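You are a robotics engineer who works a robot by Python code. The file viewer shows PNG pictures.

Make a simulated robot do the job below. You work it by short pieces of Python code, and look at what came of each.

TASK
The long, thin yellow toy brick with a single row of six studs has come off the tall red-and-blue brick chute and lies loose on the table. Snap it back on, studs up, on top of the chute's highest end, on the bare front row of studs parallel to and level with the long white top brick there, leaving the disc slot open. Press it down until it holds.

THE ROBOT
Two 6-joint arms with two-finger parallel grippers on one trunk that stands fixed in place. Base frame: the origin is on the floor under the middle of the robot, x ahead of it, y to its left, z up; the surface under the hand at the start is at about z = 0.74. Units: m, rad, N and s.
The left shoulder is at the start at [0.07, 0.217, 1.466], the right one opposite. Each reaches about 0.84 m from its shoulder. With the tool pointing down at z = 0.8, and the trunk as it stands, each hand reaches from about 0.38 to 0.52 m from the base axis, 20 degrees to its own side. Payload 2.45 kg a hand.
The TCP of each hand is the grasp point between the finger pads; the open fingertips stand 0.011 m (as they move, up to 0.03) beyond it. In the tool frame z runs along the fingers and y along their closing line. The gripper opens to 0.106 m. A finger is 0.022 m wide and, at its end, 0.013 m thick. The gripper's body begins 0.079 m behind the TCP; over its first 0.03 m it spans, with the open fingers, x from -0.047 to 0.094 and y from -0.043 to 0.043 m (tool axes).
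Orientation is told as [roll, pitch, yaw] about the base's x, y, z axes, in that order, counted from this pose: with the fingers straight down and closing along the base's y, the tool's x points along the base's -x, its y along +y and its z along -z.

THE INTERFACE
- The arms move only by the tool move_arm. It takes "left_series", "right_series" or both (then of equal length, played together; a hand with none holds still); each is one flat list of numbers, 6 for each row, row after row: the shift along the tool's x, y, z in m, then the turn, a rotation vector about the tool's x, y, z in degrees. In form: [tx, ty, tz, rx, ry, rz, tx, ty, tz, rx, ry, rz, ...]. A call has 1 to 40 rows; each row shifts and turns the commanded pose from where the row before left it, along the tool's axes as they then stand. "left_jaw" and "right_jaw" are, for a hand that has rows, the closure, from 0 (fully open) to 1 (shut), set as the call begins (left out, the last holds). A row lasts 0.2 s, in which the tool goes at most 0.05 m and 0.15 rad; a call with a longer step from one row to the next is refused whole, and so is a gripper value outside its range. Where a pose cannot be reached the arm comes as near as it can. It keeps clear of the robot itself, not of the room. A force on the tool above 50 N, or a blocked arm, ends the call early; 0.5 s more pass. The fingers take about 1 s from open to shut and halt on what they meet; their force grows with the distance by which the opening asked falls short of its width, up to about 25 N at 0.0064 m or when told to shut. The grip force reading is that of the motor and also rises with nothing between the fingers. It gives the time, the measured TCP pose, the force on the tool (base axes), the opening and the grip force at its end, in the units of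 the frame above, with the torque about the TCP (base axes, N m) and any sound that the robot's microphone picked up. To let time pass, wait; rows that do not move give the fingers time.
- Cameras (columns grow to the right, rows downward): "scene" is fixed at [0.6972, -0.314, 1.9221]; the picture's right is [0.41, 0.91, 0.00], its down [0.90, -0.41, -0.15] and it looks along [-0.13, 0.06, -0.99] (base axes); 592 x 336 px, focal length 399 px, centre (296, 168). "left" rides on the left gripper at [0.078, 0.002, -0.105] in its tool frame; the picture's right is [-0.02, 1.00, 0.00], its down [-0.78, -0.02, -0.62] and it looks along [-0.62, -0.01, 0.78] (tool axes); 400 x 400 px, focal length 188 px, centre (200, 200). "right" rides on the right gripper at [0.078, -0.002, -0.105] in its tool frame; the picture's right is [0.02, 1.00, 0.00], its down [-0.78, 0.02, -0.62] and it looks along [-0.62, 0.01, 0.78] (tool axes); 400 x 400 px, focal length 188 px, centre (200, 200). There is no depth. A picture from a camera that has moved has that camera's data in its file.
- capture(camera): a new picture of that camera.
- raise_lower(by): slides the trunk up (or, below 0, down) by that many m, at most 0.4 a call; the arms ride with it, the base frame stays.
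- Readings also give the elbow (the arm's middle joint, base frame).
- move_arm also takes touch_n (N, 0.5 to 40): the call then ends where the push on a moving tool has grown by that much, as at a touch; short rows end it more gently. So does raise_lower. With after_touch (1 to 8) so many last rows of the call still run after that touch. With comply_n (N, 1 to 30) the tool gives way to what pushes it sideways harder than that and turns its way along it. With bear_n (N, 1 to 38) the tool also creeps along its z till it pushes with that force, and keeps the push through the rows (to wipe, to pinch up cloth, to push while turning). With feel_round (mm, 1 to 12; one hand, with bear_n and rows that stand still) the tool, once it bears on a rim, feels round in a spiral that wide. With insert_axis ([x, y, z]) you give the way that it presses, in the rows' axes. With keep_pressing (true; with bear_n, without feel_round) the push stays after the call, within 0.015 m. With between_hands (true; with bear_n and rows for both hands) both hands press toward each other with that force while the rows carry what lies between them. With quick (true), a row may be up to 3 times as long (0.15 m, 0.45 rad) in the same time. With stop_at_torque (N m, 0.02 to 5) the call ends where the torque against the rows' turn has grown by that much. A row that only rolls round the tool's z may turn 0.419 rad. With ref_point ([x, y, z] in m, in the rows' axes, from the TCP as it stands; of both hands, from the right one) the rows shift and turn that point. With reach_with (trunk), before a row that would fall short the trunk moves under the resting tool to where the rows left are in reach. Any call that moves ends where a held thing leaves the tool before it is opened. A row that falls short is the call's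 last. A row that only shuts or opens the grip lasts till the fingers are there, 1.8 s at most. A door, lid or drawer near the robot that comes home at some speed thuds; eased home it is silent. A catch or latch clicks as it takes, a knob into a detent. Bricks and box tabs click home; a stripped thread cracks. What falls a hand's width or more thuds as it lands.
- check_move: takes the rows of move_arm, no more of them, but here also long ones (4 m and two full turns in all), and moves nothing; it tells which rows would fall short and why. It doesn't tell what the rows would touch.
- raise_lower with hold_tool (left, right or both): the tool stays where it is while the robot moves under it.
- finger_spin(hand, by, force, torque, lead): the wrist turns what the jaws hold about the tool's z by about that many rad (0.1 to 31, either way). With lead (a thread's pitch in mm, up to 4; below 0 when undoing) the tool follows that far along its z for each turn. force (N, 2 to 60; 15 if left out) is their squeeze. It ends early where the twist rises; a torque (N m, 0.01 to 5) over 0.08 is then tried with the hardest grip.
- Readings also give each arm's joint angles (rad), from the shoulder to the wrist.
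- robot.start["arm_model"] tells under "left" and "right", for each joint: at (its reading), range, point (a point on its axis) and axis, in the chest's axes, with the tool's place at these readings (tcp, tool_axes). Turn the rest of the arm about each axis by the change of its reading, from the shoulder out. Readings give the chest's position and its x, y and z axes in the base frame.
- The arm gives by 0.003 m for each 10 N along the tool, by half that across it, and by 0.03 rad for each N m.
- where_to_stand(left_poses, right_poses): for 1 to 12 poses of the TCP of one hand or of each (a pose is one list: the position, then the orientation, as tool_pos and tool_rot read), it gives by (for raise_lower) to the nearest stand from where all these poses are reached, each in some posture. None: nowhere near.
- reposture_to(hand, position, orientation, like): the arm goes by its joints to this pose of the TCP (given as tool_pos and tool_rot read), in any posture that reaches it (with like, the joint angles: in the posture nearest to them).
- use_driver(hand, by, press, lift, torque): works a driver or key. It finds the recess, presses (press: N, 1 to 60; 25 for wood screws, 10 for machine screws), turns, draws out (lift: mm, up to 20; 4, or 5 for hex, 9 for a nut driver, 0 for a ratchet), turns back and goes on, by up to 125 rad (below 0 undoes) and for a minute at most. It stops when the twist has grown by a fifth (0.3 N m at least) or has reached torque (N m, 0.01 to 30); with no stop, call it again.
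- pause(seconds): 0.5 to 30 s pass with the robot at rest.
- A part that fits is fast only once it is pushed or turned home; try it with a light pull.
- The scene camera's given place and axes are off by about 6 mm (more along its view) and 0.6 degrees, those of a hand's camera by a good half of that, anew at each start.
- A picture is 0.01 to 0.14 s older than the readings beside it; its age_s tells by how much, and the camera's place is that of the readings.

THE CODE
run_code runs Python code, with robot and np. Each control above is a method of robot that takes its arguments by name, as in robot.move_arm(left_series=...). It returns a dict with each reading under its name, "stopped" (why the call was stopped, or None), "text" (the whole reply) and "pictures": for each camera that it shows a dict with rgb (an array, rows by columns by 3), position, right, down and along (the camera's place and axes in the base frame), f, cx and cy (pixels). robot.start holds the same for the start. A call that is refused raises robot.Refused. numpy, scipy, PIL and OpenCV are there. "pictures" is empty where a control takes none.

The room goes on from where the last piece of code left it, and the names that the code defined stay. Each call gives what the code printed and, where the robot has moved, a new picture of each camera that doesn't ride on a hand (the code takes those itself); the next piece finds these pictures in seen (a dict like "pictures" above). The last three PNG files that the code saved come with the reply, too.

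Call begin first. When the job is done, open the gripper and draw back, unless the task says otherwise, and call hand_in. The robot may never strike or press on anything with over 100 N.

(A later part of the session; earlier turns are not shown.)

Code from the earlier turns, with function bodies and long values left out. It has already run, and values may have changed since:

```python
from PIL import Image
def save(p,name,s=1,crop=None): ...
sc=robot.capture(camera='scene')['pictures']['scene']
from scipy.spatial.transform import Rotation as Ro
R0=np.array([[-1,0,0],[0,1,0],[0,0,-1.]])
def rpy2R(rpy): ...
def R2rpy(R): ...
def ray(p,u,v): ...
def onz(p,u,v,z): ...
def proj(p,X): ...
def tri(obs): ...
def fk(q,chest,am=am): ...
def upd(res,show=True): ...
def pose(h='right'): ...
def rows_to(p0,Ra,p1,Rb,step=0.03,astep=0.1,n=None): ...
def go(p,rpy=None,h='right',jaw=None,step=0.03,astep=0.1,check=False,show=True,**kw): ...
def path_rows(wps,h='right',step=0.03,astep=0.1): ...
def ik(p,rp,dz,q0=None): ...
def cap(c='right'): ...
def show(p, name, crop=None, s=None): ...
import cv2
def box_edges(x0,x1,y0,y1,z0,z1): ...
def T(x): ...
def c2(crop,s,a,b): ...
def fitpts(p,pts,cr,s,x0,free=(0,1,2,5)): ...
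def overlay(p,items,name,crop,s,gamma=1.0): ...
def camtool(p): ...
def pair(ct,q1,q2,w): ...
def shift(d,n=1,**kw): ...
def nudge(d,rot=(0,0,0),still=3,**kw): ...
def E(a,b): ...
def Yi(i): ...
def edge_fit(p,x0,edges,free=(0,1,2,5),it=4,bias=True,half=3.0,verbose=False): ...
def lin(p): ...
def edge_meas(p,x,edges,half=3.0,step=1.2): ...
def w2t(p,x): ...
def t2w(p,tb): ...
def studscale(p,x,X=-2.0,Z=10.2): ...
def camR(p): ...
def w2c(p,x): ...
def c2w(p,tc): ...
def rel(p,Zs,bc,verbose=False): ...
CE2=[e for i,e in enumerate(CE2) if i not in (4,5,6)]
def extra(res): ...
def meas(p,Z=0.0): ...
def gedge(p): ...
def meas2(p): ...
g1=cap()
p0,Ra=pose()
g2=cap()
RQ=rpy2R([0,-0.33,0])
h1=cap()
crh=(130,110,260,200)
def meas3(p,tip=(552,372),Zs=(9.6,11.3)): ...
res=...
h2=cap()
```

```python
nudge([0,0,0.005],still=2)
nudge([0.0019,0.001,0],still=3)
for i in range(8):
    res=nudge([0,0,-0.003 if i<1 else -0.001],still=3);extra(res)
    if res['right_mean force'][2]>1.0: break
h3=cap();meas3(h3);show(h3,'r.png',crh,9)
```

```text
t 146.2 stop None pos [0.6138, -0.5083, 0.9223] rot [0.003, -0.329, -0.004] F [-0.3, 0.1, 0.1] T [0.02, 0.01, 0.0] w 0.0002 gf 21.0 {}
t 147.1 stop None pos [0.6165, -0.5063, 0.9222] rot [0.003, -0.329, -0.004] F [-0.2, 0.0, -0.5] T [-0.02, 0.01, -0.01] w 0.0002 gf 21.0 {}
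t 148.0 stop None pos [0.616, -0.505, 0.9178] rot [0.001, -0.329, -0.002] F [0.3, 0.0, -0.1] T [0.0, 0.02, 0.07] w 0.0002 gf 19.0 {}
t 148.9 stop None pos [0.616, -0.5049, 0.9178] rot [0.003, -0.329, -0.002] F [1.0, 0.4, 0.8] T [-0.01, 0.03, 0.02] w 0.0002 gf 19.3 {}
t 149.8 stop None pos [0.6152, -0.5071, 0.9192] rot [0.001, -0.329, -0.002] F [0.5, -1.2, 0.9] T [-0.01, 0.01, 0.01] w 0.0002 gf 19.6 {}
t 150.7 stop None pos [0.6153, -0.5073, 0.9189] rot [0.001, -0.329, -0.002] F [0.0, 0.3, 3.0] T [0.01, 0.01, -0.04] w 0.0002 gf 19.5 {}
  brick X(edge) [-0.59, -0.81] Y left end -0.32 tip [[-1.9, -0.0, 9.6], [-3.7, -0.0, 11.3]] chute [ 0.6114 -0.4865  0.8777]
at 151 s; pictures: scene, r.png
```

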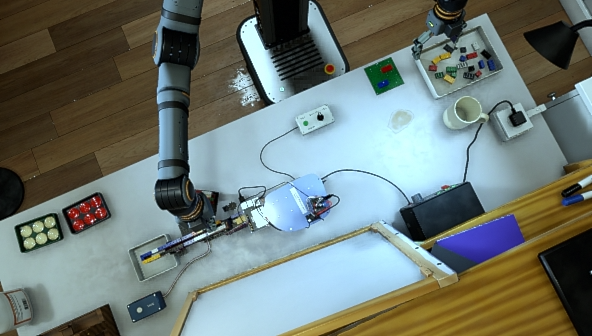

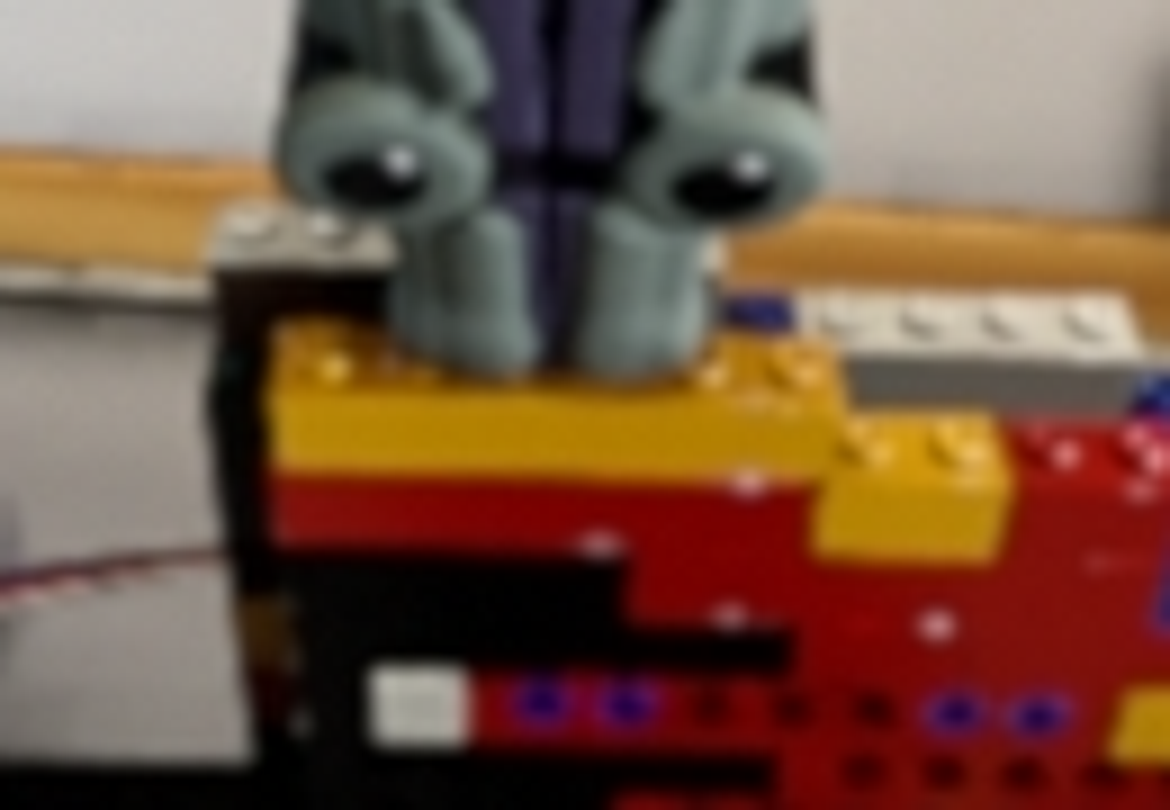

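```python
X=-0.7
for i in range(14):
    dx=float(np.clip(-0.25*(X+0.45),-0.25,0.15))-0.05
    res=nudge([dx/1000,0,-0.002],still=3);extra(res);F=res['right_mean force'];print('  dx',round(dx,2),'mean',F)
    h4=cap();Xs,tp=meas3(h4,Zs=(9.6,));X=np.nanmean(Xs)
    if 'click' in res['text'] or abs(X+0.3)>1.3 or F[2]>33 or np.hypot(F[0],F[1])>5: break
show(h4,'r.png',crh,9)
```

```text
t 151.6 stop None pos [0.6154, -0.5074, 0.9187] rot [0.0, -0.331, -0.002] F [-0.5, -0.9, 6.1] T [0.0, 0.03, 0.0] w 0.0002 gf 19.4 {}
  dx 0.01 mean [-0.21, 0.29, 5.41]
  brick X(edge) [-0.57, -0.72] Y left end -0.5 tip [[-2.1, -0.2, 9.6]] chute [ 0.6113 -0.4865  0.8777]
t 152.5 stop None pos [0.6154, -0.5057, 0.9179] rot [-0.002, -0.331, -0.002] F [-0.3, 0.5, 7.1] T [0.03, 0.04, 0.03] w 0.0002 gf 18.6 {}
  dx -0.0 mean [-0.66, 0.14, 7.52]
  brick X(edge) [-0.42, -0.15] Y left end -0.58 tip [[-2.1, -0.2, 9.6]] chute [ 0.6123 -0.4886  0.8784]
t 153.4 stop None pos [0.6156, -0.5055, 0.9177] rot [-0.001, -0.333, -0.002] F [-1.1, -0.1, 10.3] T [0.0, 0.05, -0.01] w 0.0002 gf 19.3 {}
  dx -0.09 mean [-0.52, -0.28, 9.97]
  brick X(edge) [-0.12, 0.15] Y left end -0.45 tip [[-2.0, -0.0, 9.6]] chute [ 0.6122 -0.4886  0.8785]
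t 154.3 stop None pos [0.6141, -0.5053, 0.9173] rot [-0.003, -0.334, -0.002] F [-1.8, -0.1, 13.9] T [0.0, 0.04, 0.02] w 0.0002 gf 19.2 {}
  dx -0.17 mean [-0.76, -0.66, 13.51]
  brick X(edge) [0.51, 0.31] Y left end -0.17 tip [[-3.1, 0.3, 9.6]] chute [ 0.6106 -0.4879  0.8796]
t 155.2 stop None pos [0.6139, -0.5051, 0.917] rot [-0.003, -0.334, -0.002] F [-2.5, -0.6, 17.6] T [0.01, 0.05, 0.0] w 0.0002 gf 19.0 {}
  dx -0.27 mean [-2.64, -0.49, 16.58]
  brick X(edge) [1.63, 1.66] Y left end 0.08 tip [[-3.5, 0.5, 9.6]] chute [ 0.6111 -0.4879  0.879 ]
at 155 s; pictures: scene, r.png
```

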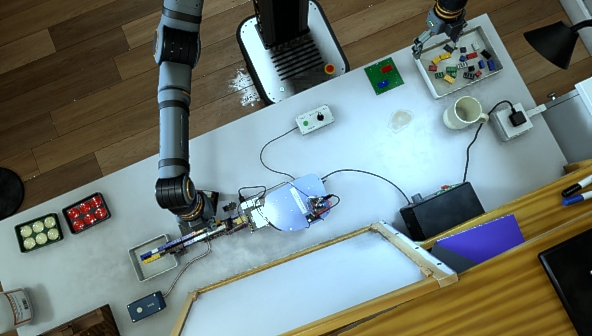

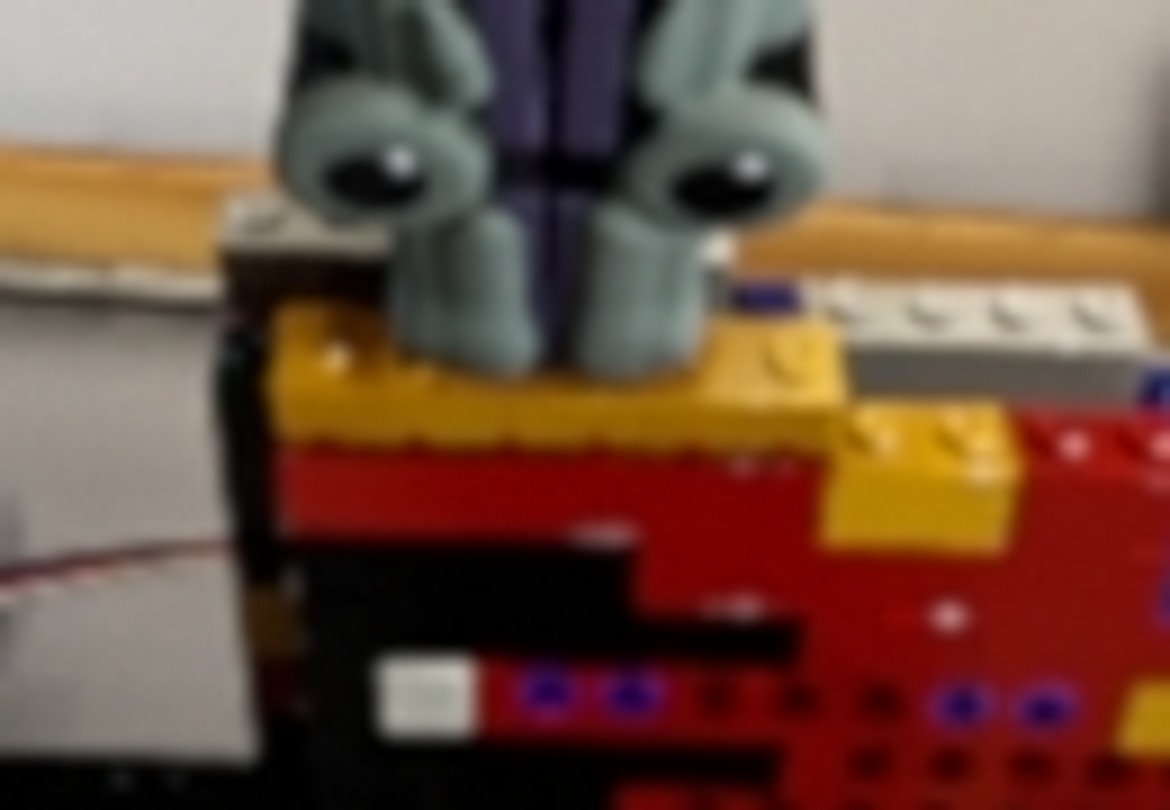

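```python
p0,Ra=pose()
res=upd(robot.move_arm(right_series=rows_to(p0,Ra,p0+np.array([0.0005,0,0.012]),Ra,n=6)+[0.]*12));extra(res)
h5=cap();meas3(h5);show(h5,'r.png',crh,9)
res=upd(robot.move_arm(right_series=rows_to(p0,Ra,p0+np.array([0,0,0.012]),Ra,n=4)+[0.]*18));extra(res)
h6=cap();meas3(h6);show(h6,'r2.png',crh,9)
```

```text
t 156.9 stop None pos [0.6154, -0.5064, 0.9192] rot [0.0, -0.328, -0.003] F [0.1, 0.4, -0.6] T [0.0, 0.01, 0.02] w 0.0002 gf 21.1 {}
  brick X(edge) [-0.27, 0.94] Y left end -0.52 tip [[-2.0, 0.2, 9.6], [-3.7, 0.2, 11.3]] chute [ 0.6132 -0.4884  0.8781]
t 158.4 stop None pos [0.616, -0.5056, 0.9316] rot [0.0, -0.328, -0.001] F [0.6, 1.6, -0.3] T [0.01, 0.02, 0.0] w 0.0002 gf 20.8 {}
  brick X(edge) [-0.06, 1.31] Y left end -0.78 tip [[10.5, -0.1, 9.6], [8.8, -0.1, 11.3]] chute [ 0.6131 -0.4879  0.8777]
at 158 s; pictures: scene, r.png, r2.png
```

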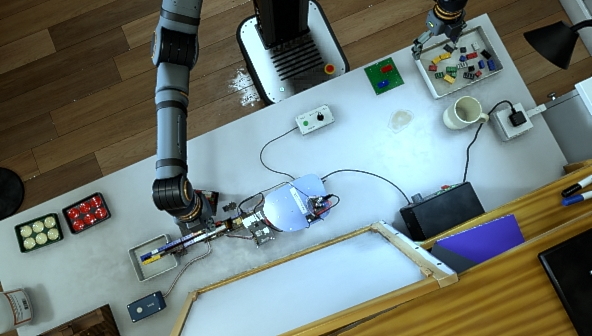

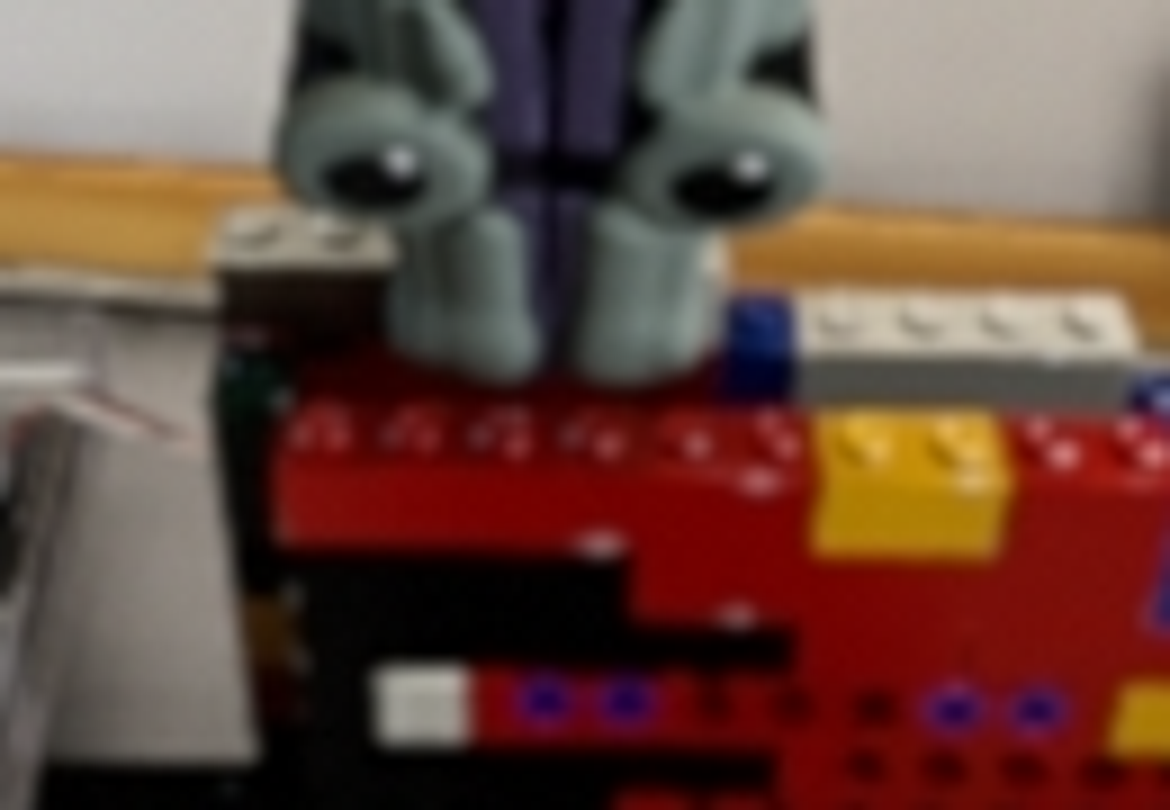

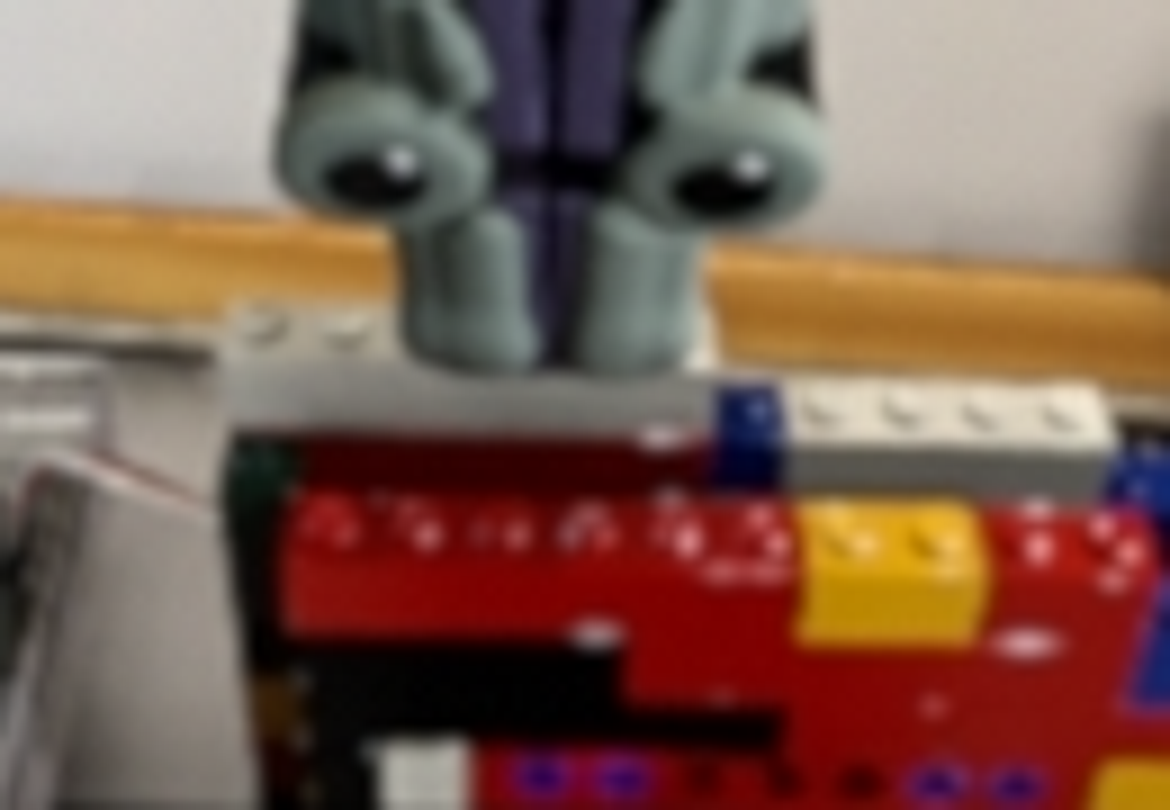

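```python
print(res['text'])
show(h6,'r2.png',s=2.5)
go([0.55,-0.45,0.99],[0,-0.3,0],jaw=0.0)
upd(robot.pause(seconds=0.6))
k1=cap();show(k1,'r.png',s=2.5)
s2=robot.capture(camera='scene')['pictures']['scene']
save(s2,'s.png',4,(100,110,360,320))
```

```text
time_s: 158.4
left_tool_pos: [0.4184, 0.2414, 0.9014]
left_tool_rot: [0.002, -0.257, 0.006]
left_contact_force: [-0.6, 0.8, 0.2]
left_mean force: [0.16, -0.08, 0.36]
left_ft_torque: [-0.02, -0.01, -0.02]
left_grip_width: 0.106
left_grip_force: 0.1
left_joint angles: [-0.099, 0.194, 0.0, 2.213, 0.185, -1.843, 0.126]
left_elbow: [0.0726, 0.2741, 0.9732]
right_tool_pos: [0.616, -0.5056, 0.9316]
right_tool_rot: [0.0, -0.328, -0.001]
right_contact_force: [0.6, 1.6, -0.3]
right_mean force: [-0.09, 0.18, 0.02]
right_ft_torque: [0.01, 0.02, 0.0]
right_grip_width: 0.0002
right_grip_force: 20.8
right_joint angles: [0.667, 0.632, 0.0, 1.031, 0.595, -1.461, -0.309]
right_elbow: [0.2422, -0.3927, 1.0992]
right joints allow a turn about the tool's z of: [3.316, -2.618]
trunk travel left (down, up): [-0.739, 0.201]
chest position: [0.0034, -0.0015, 1.2684]
chest axes: [[1.0, 0.0, -0.0027], [0.0, 1.0, 0.0008], [0.0027, -0.0008, 1.0]]
t 159.9 stop None pos [0.5488, -0.4493, 0.9877] rot [0.0, -0.3, 0.003] F [-0.6, 0.3, -0.1] T [0.0, 0.01, -0.03] w 0.1058 gf 0.1 {}
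t 160.5 stop None pos [0.5487, -0.4496, 0.9888] rot [-0.003, -0.302, 0.001] F [0.0, -0.4, 0.2] T [0.01, 0.0, -0.01] w 0.1058 gf 0.0 {}
at 160 s; pictures: scene, r2.png, r.png, s.png
```

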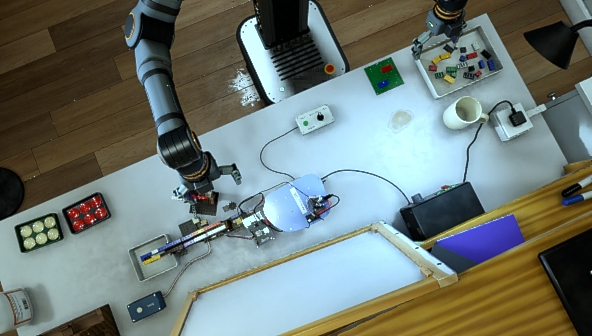

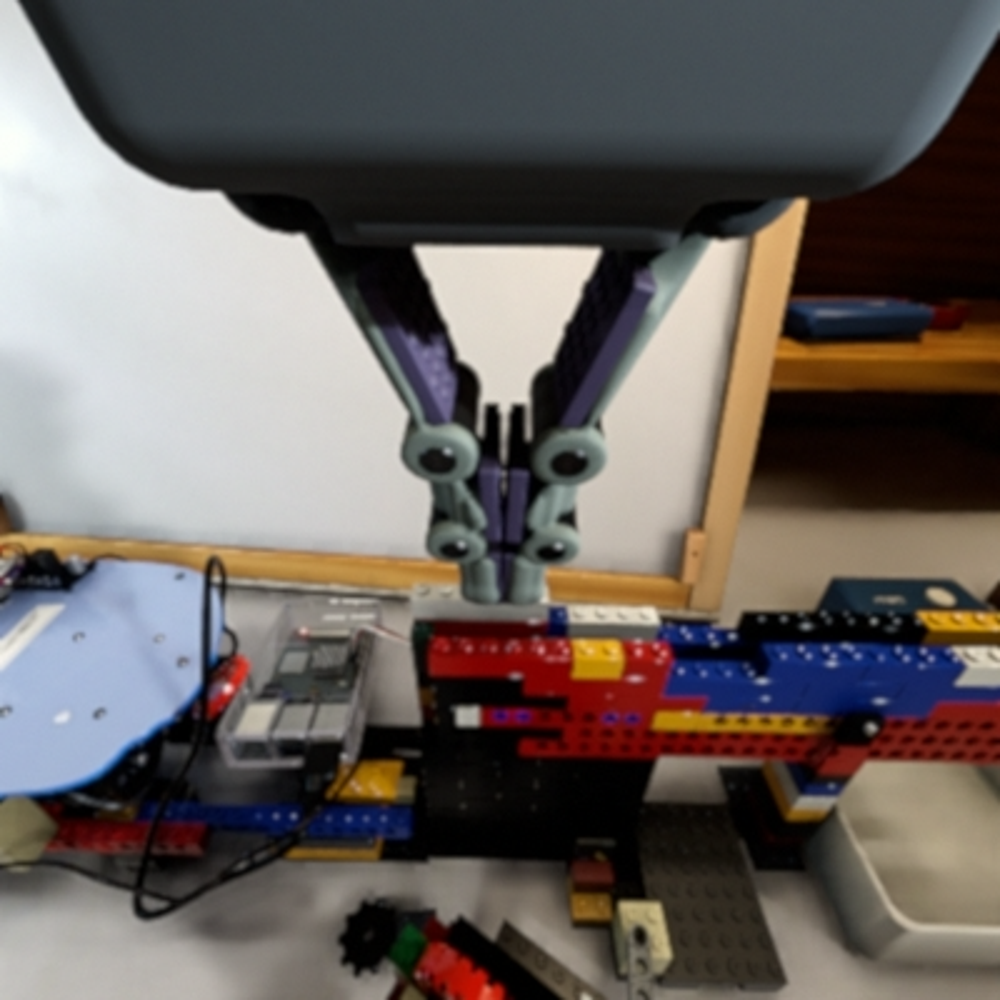

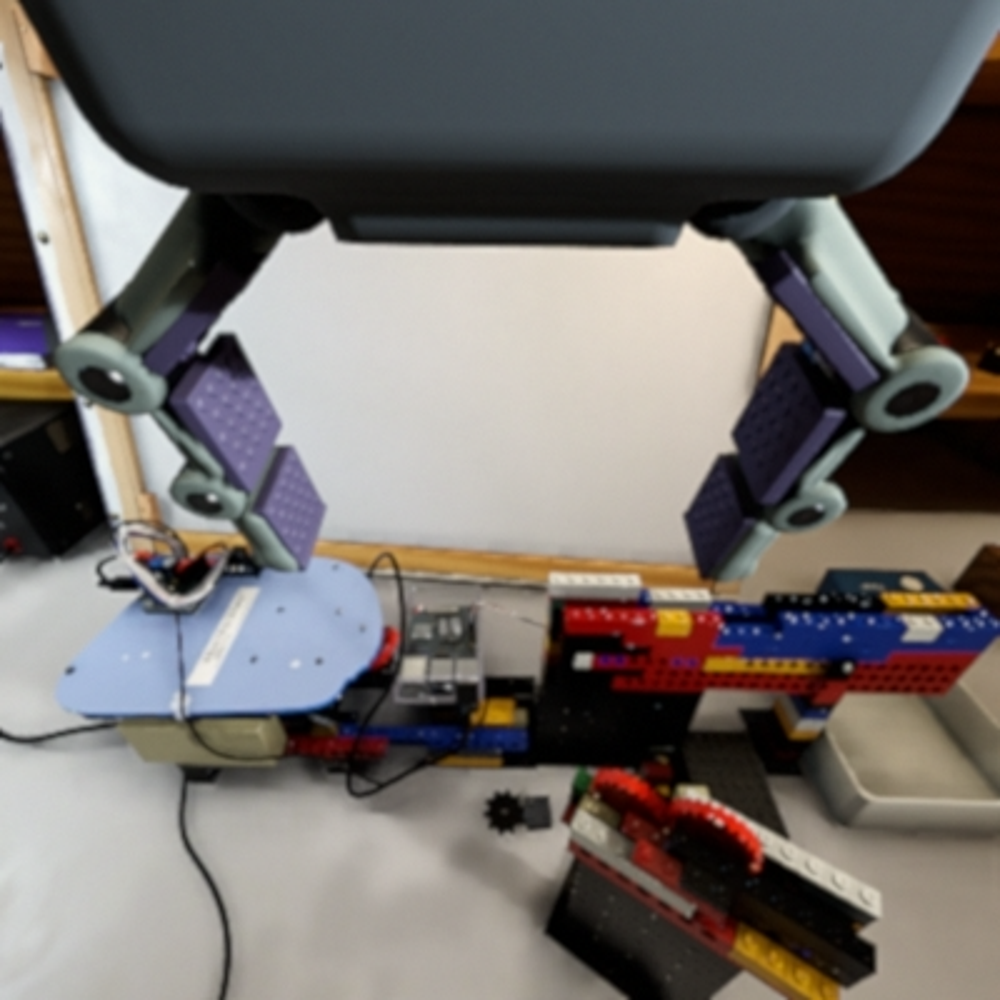

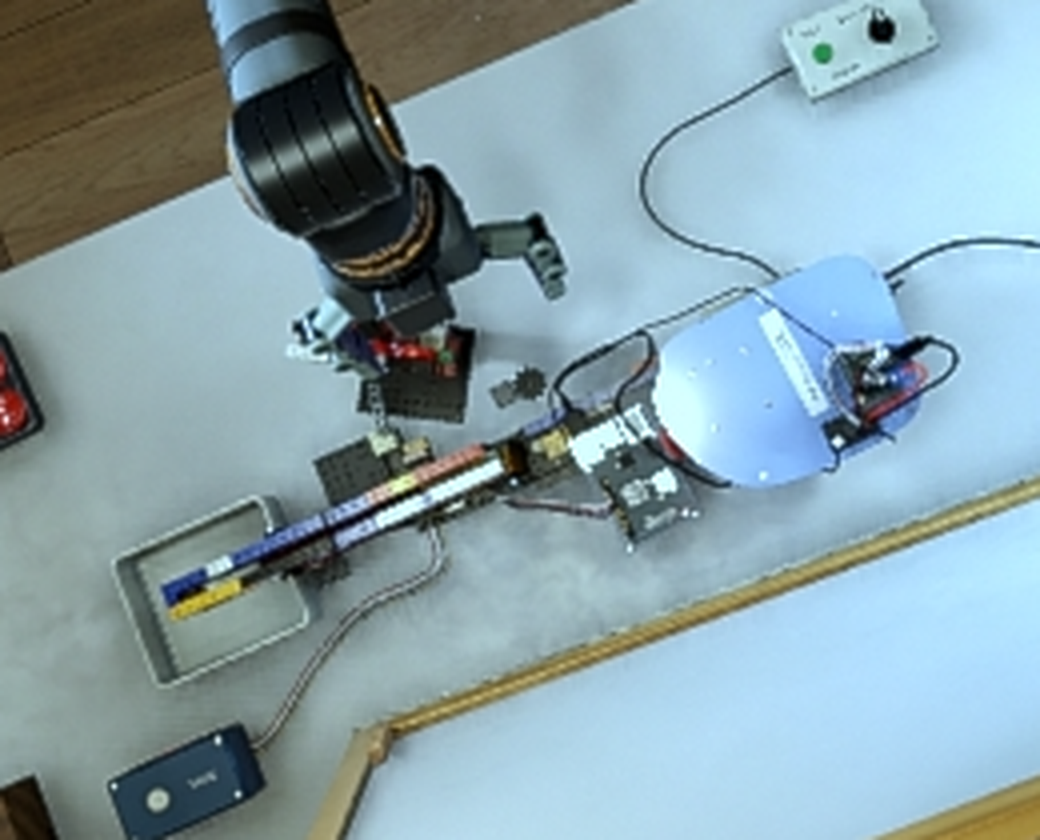

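```python
def avgscene(n=4):
    return np.mean([robot.capture(camera='scene')['pictures']['scene']['rgb'].astype(float) for _ in range(n)],0)
A=sc['rgb'].astype(float);B=avgscene()
def zz(a,crop,s,g=0.8): return np.array(Image.fromarray((np.clip(a/255,0,1)**g*255).astype('uint8')).crop(crop).resize(((crop[2]-crop[0])*s,(crop[3]-crop[1])*s),Image.BICUBIC))
crs=(190,185,300,260)
Image.fromarray(np.vstack([zz(A,crs,9),zz(B,crs,9)])).save('s.png')
D=np.abs(cv2.GaussianBlur(A,(0,0),0.8)-cv2.GaussianBlur(B*A.mean()/B.mean(),(0,0),0.8)).max(2)
Image.fromarray(np.clip(D*4,0,255).astype('uint8')).resize((1480,840)).save('d.png')
show(k1,'r.png',(160,70,270,180),10)
```

```text
at 160 s; pictures: s.png, d.png, r.png
```

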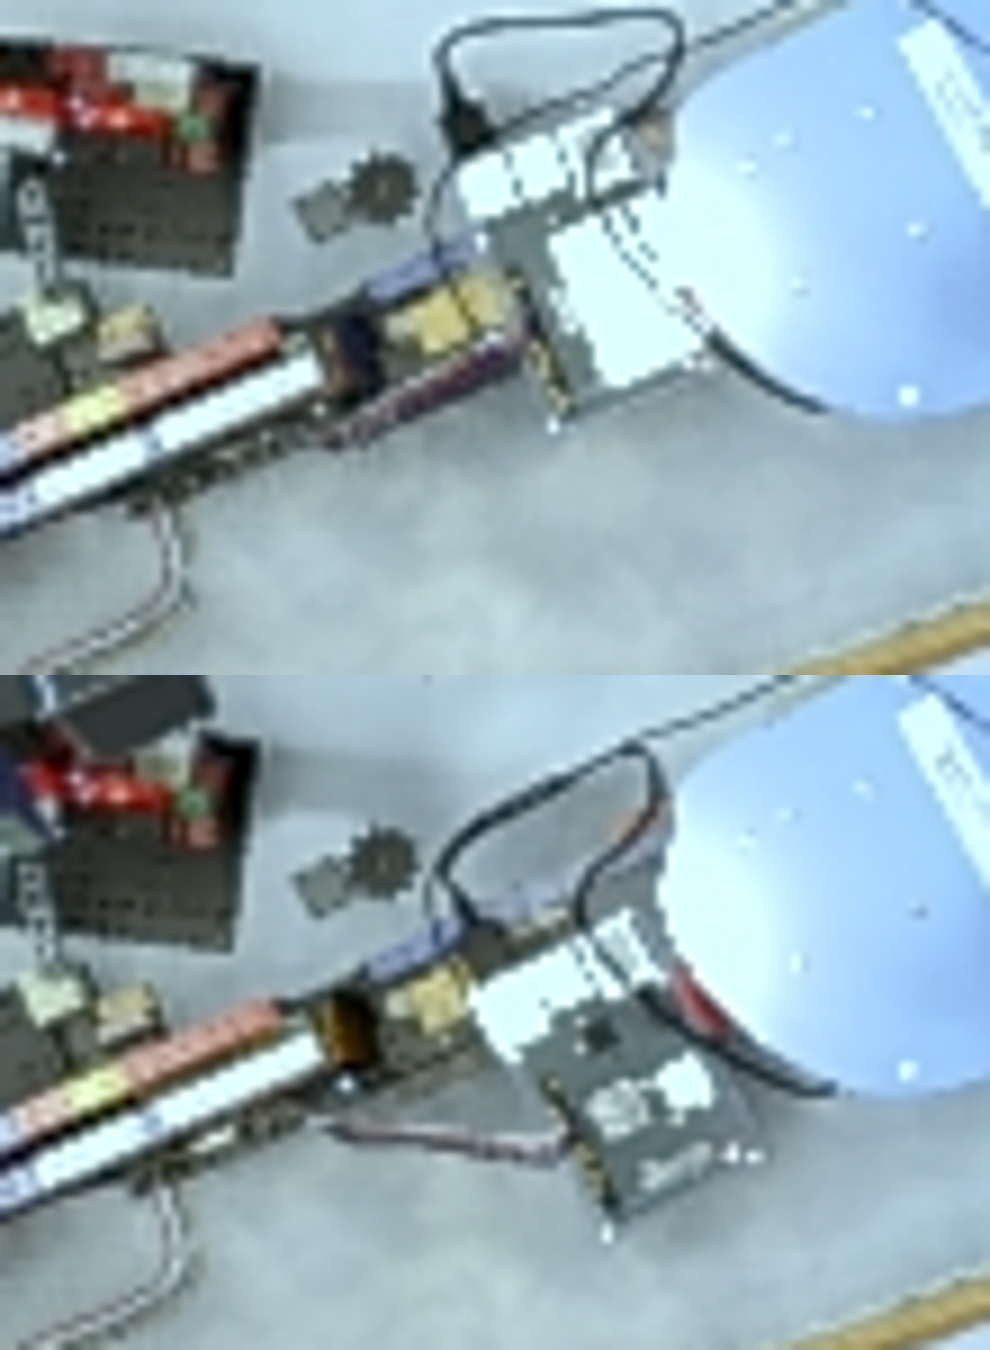

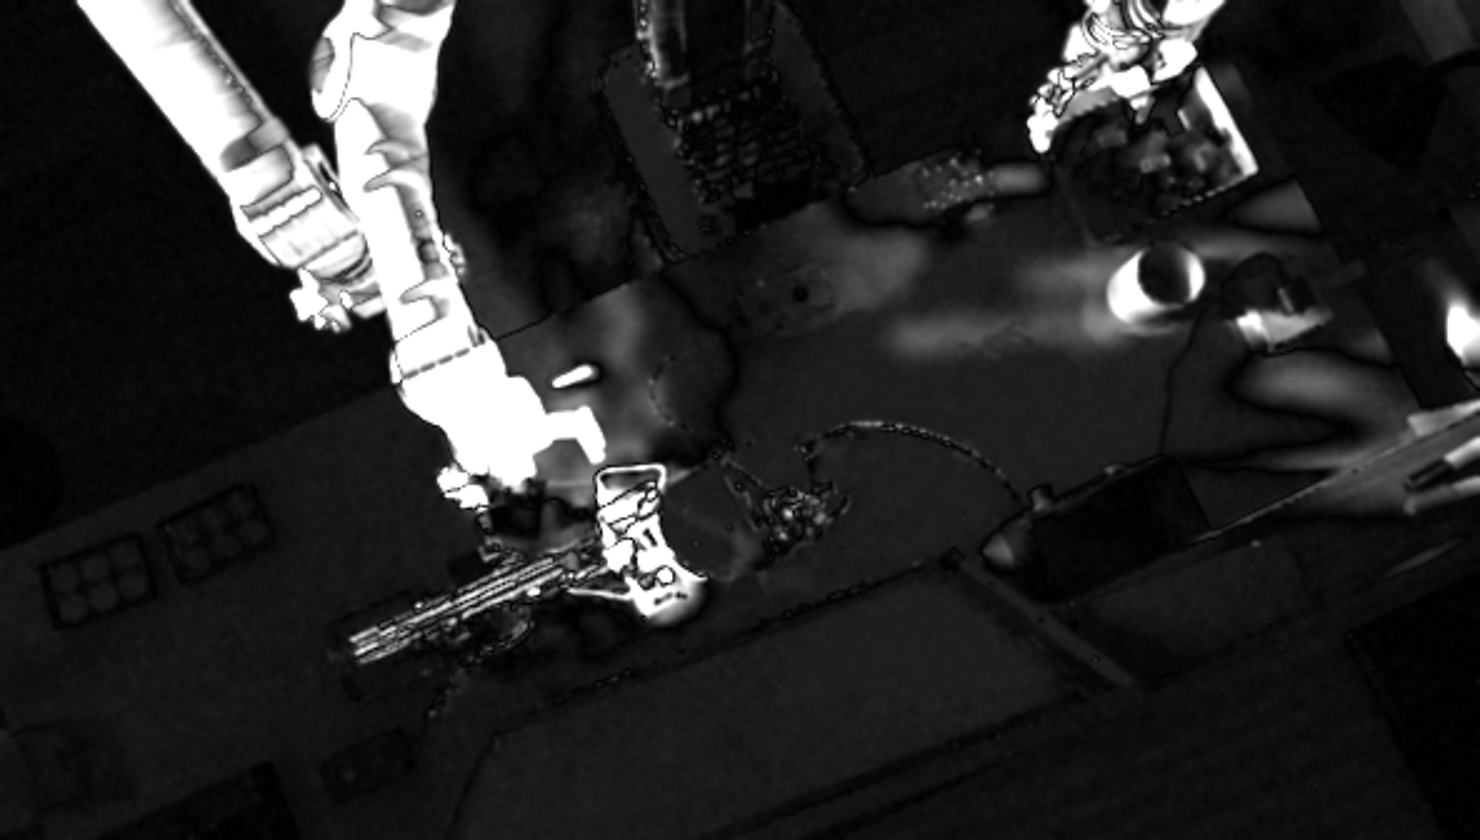

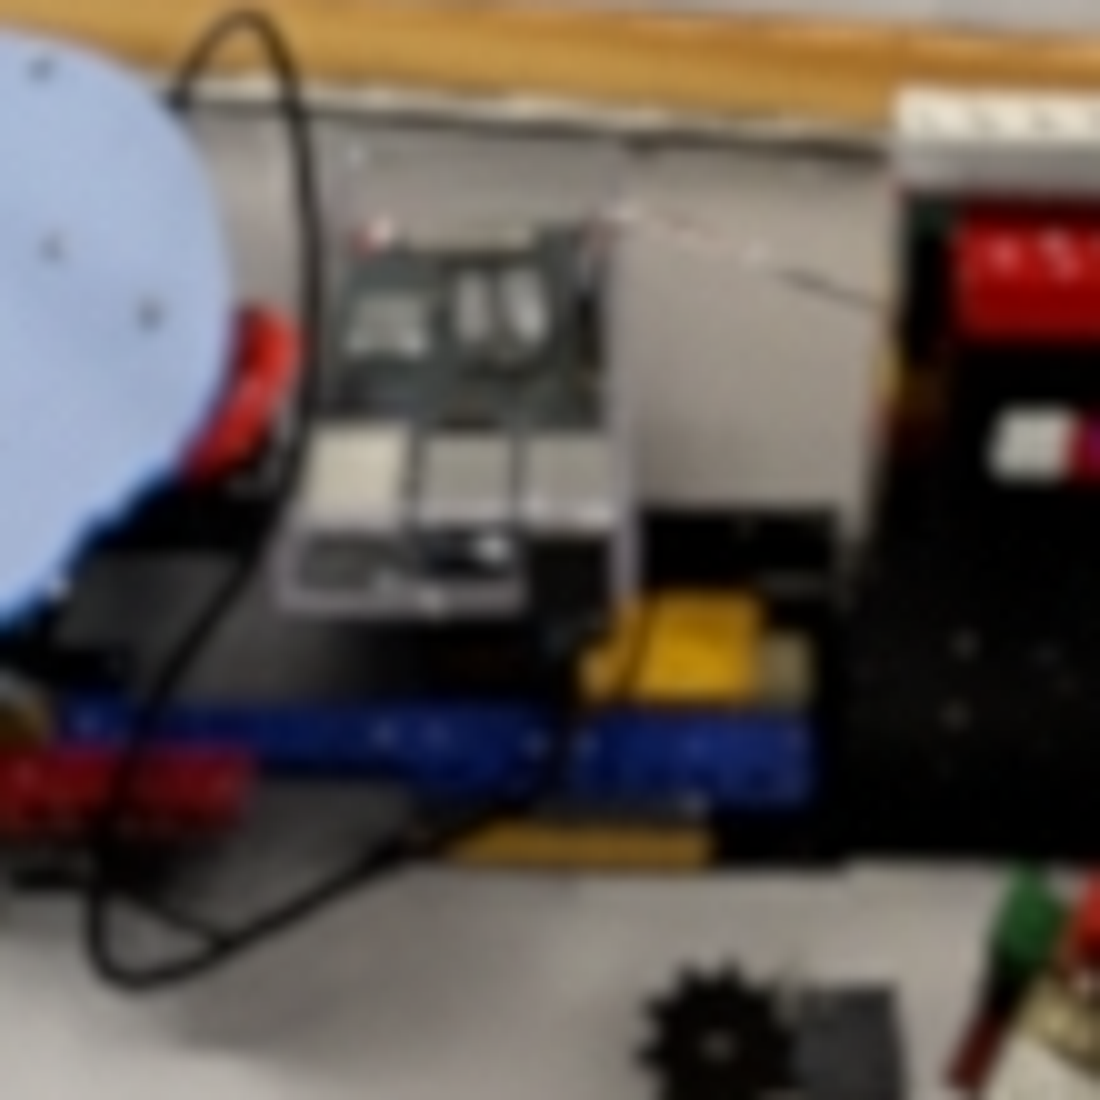

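```python
for p,rp in (([0.60,-0.50,0.97],[0,-0.15,0]),([0.62,-0.45,0.96],[0,-0.2,0]),):
    go(p,rp,check=True)
def Ryaw(yaw,tilt):
    return Ro.from_euler('y',tilt).as_matrix()@Ro.from_euler('z',yaw).as_matrix()@R0
for p,Rr in (([0.62,-0.50,0.96],Ryaw(-1.57,-0.25)),([0.63,-0.50,0.96],Ryaw(-1.57,-0.3)),([0.63,-0.46,0.96],Ryaw(-1.57,-0.25))):
    print(p,Rr[:,0],Rr[:,2],'cam',np.array(p)+Rr@[0.078,0,-0.105]);go(p,Rr,check=True)
```

```text
every row is in reach
every row is in reach
[0.62, -0.5, 0.96] [-0.0008  1.     -0.0002] [ 0.2474  0.     -0.9689] cam [ 0.594  -0.422   1.0617]
every row is in reach
[0.63, -0.5, 0.96] [-0.0008  1.     -0.0002] [ 0.2955  0.     -0.9553] cam [ 0.5989 -0.422   1.0603]
every row is in reach
[0.63, -0.46, 0.96] [-0.0008  1.     -0.0002] [ 0.2474  0.     -0.9689] cam [ 0.604  -0.382   1.0617]
every row is in reach
at 160 s; pictures: scene
```

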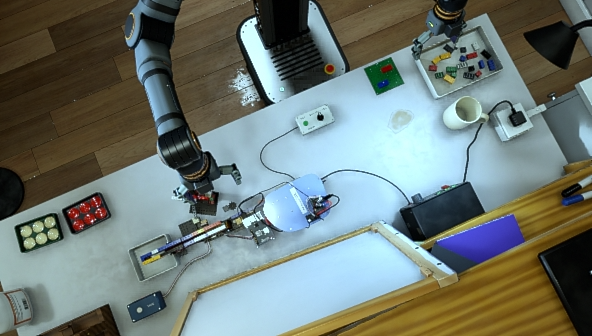

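```python
Rr=Ryaw(-2.0,-0.3);p=np.array([0.62,-0.51,0.95]);print('cam',p+Rr@[0.078,0,-0.105])
rows=path_rows([([0.56,-0.47,0.99],Rr),(p,Rr)],astep=0.12)
res=robot.check_move(right_series=rows);print(res['text'])
if 'every row' in res['text']:
    upd(robot.move_arm(right_series=rows,right_jaw=0.4));upd(robot.pause(seconds=0.6))
    k2=cap();print(k2['position']);show(k2,'r.png',s=2.5)
```

```text
cam [ 0.62   -0.4391  1.0599]
every row is in reach
t 165.1 stop None pos [0.6224, -0.511, 0.9495] rot [0.268, 0.125, -1.987] F [-0.5, 0.9, 0.5] T [0.0, -0.01, 0.02] w 0.0636 gf 0.0 {}
t 165.7 stop None pos [0.6228, -0.511, 0.9491] rot [0.274, 0.122, -1.984] F [0.3, 0.4, 0.6] T [-0.02, 0.0, 0.0] w 0.0636 gf 0.1 {}
[ 0.6204 -0.4401  1.0592]
at 166 s; pictures: scene, r.png
```

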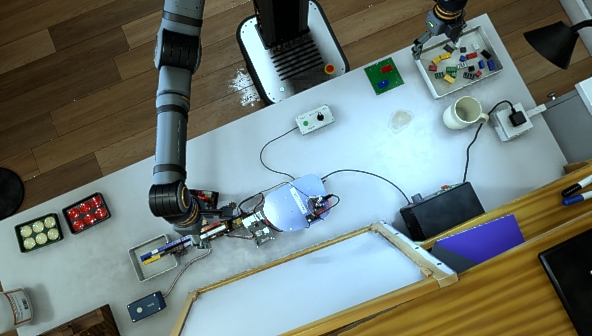

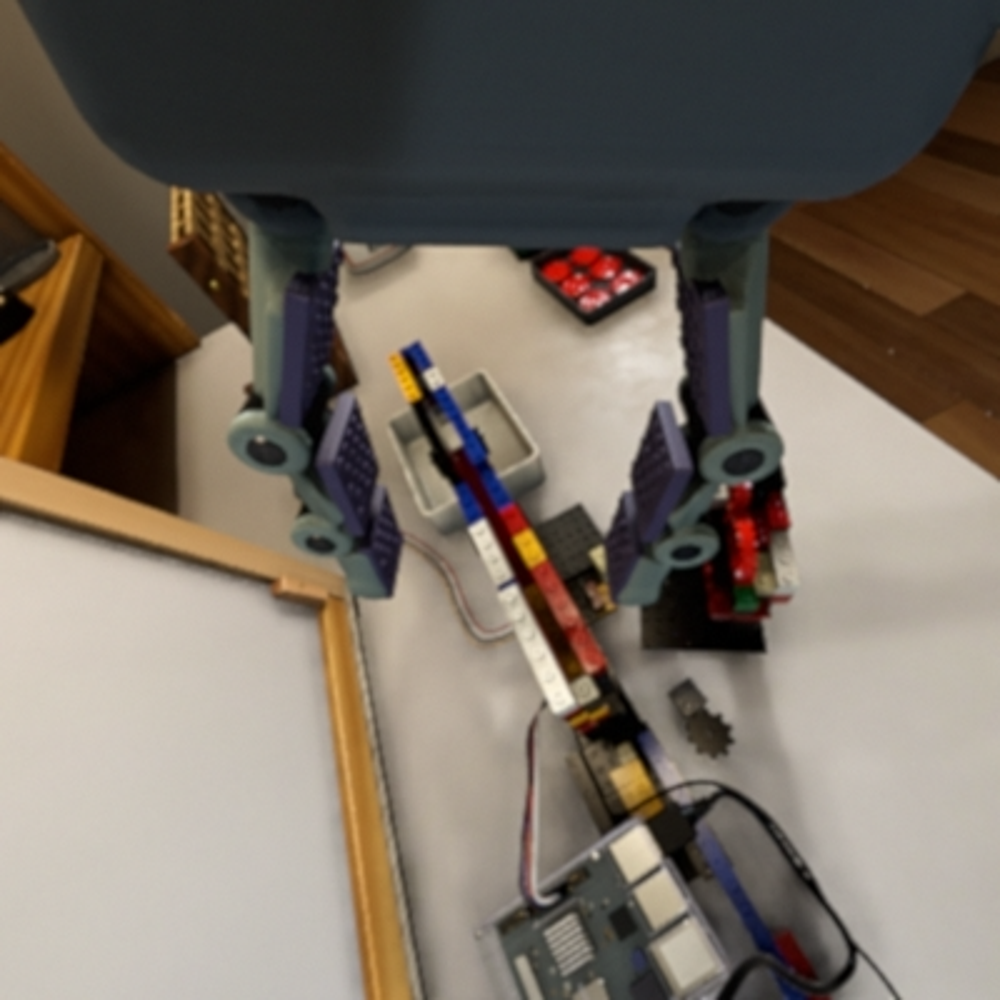

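```python
def capn(n=3):
    ps=[cap() for _ in range(n)];p=dict(ps[-1]);p['rgb']=np.mean([q['rgb'].astype(float) for q in ps],0);return p
def showg(p,name,crop,s,g=0.6):
    q=dict(p);q['rgb']=(np.clip(np.asarray(p['rgb'])/255,0,1)**g*255).astype('uint8');show(q,name,crop,s)
k2=capn();showg(k2,'r.png',(130,90,220,200),10)
go([0.621,-0.55,0.935],Rr,step=0.01,check=True)
go([0.621,-0.55,0.935],Rr,step=0.01);upd(robot.pause(seconds=0.6))
k3=capn();print(k3['position']);showg(k3,'r2.png',(100,20,220,170),7)
```

```text
every row is in reach
t 167.2 stop None pos [0.619, -0.5511, 0.9369] rot [0.272, 0.124, -1.984] F [0.5, -0.1, 0.8] T [0.02, -0.03, -0.01] w 0.0636 gf 0.1 {}
t 167.8 stop None pos [0.619, -0.5512, 0.9368] rot [0.274, 0.122, -1.984] F [-0.8, -1.0, -0.2] T [0.01, 0.0, 0.01] w 0.0636 gf 0.0 {}
[ 0.6165 -0.4807  1.0455]
at 168 s; pictures: scene, r.png, r2.png
```

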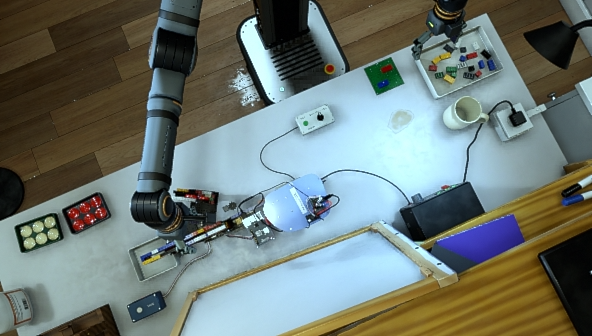

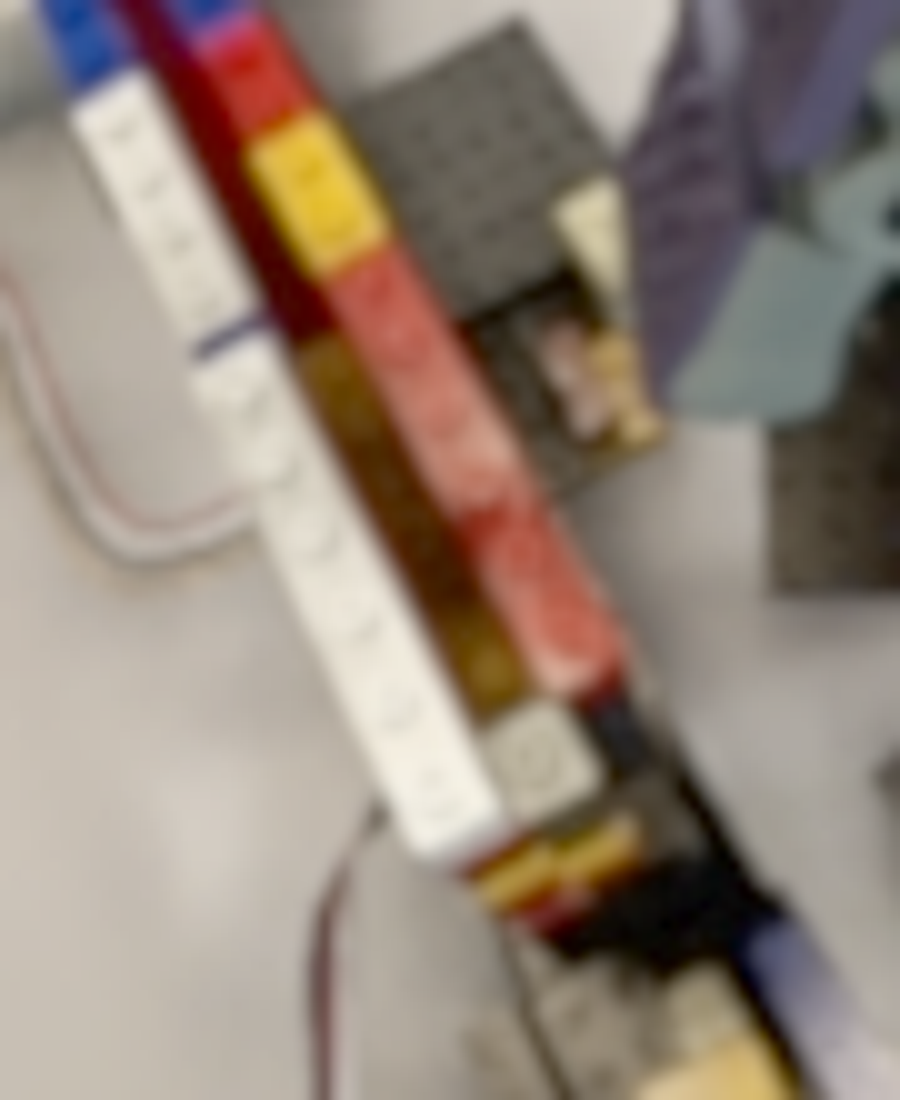

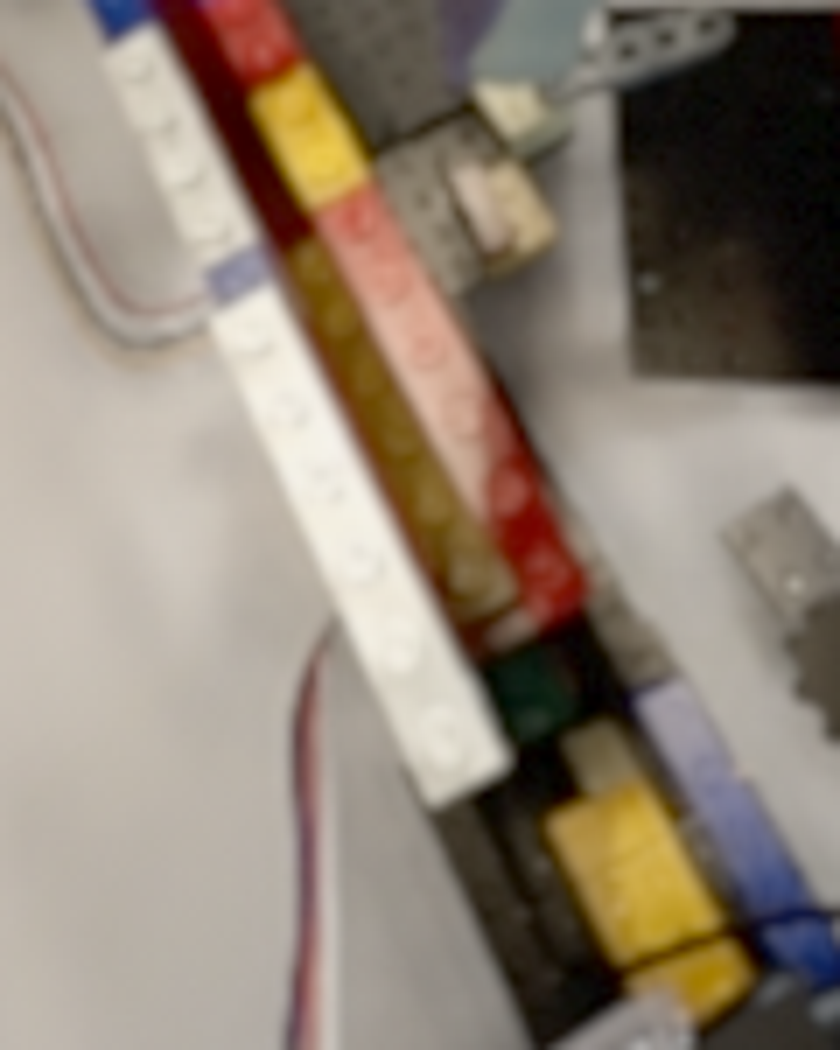

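```python
cA=(130,90,220,200);cB=(100,20,220,170)
print('far end',tri([(k2,*c2(cA,10,322,343)),(k3,*c2(cB,7,305,243))]))
print('stud1',tri([(k2,*c2(cA,10,492,668)),(k3,*c2(cB,7,467,572))]))
print('red top corner idx6/7',tri([(k2,*c2(cA,10,322,280)),(k3,*c2(cB,7,317,212))]))
print('red top corner idx0/1',tri([(k2,*c2(cA,10,628,668)),(k3,*c2(cB,7,590,598))]))
for z in (0.83,0.84,0.85,0.86,0.87):
    a=onz(k3,*c2(cB,7,305,243),z);b=onz(k3,*c2(cB,7,490,610),z);print(z,a,b,np.linalg.norm(a-b))
showg(k3,'r.png',(170,100,300,290),6)
for p in ([0.622,-0.62,0.935],[0.625,-0.66,0.935]):
    go(p,Rr,check=True)
```

```text
far end (array([ 0.6252, -0.5313,  0.8541]), [array([-0.,  0.]), array([0., 0.])])
stud1 (array([ 0.6252, -0.4872,  0.8657]), [array([ 0.1, -0. ]), array([-0.1,  0.1])])
red top corner idx6/7 (array([ 0.6213, -0.5286,  0.8746]), [array([-0.2,  0.1]), array([ 0.3, -0.1])])
red top corner idx0/1 (array([ 0.6141, -0.4794,  0.8734]), [array([ 0.4, -0.2]), array([-0.5,  0.2])])
0.83 [ 0.6262 -0.5377  0.83  ] [ 0.6267 -0.4834  0.83  ] 0.054294858115135645
0.84 [ 0.6258 -0.535   0.84  ] [ 0.6262 -0.4833  0.84  ] 0.05177537513995531
0.85 [ 0.6253 -0.5324  0.85  ] [ 0.6257 -0.4831  0.85  ] 0.049255892164775085
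0.86 [ 0.6249 -0.5298  0.86  ] [ 0.6253 -0.483   0.86  ] 0.04673640918959475
0.87 [ 0.6244 -0.5271  0.87  ] [ 0.6248 -0.4829  0.87  ] 0.04421692621441441
right hand would fall short: row 2, 3 (row 2: the arm is stretched; short by 0.007 m and 0.0 rad; no clear posture reaches the last pose from here; it does with the tool turned by [-0.209, -0.471, -0.07] rad about the base axes; with reach_with the robot looks for a place from which the rows are in reach)
right hand would fall short: row 2, 3, 4 (row 2: the arm is stretched; short by 0.016 m and 0.0 rad; no clear posture reaches the last pose from here; with reach_with the robot looks for a place from which the rows are in reach)
at 168 s; pictures: scene, r.png
```

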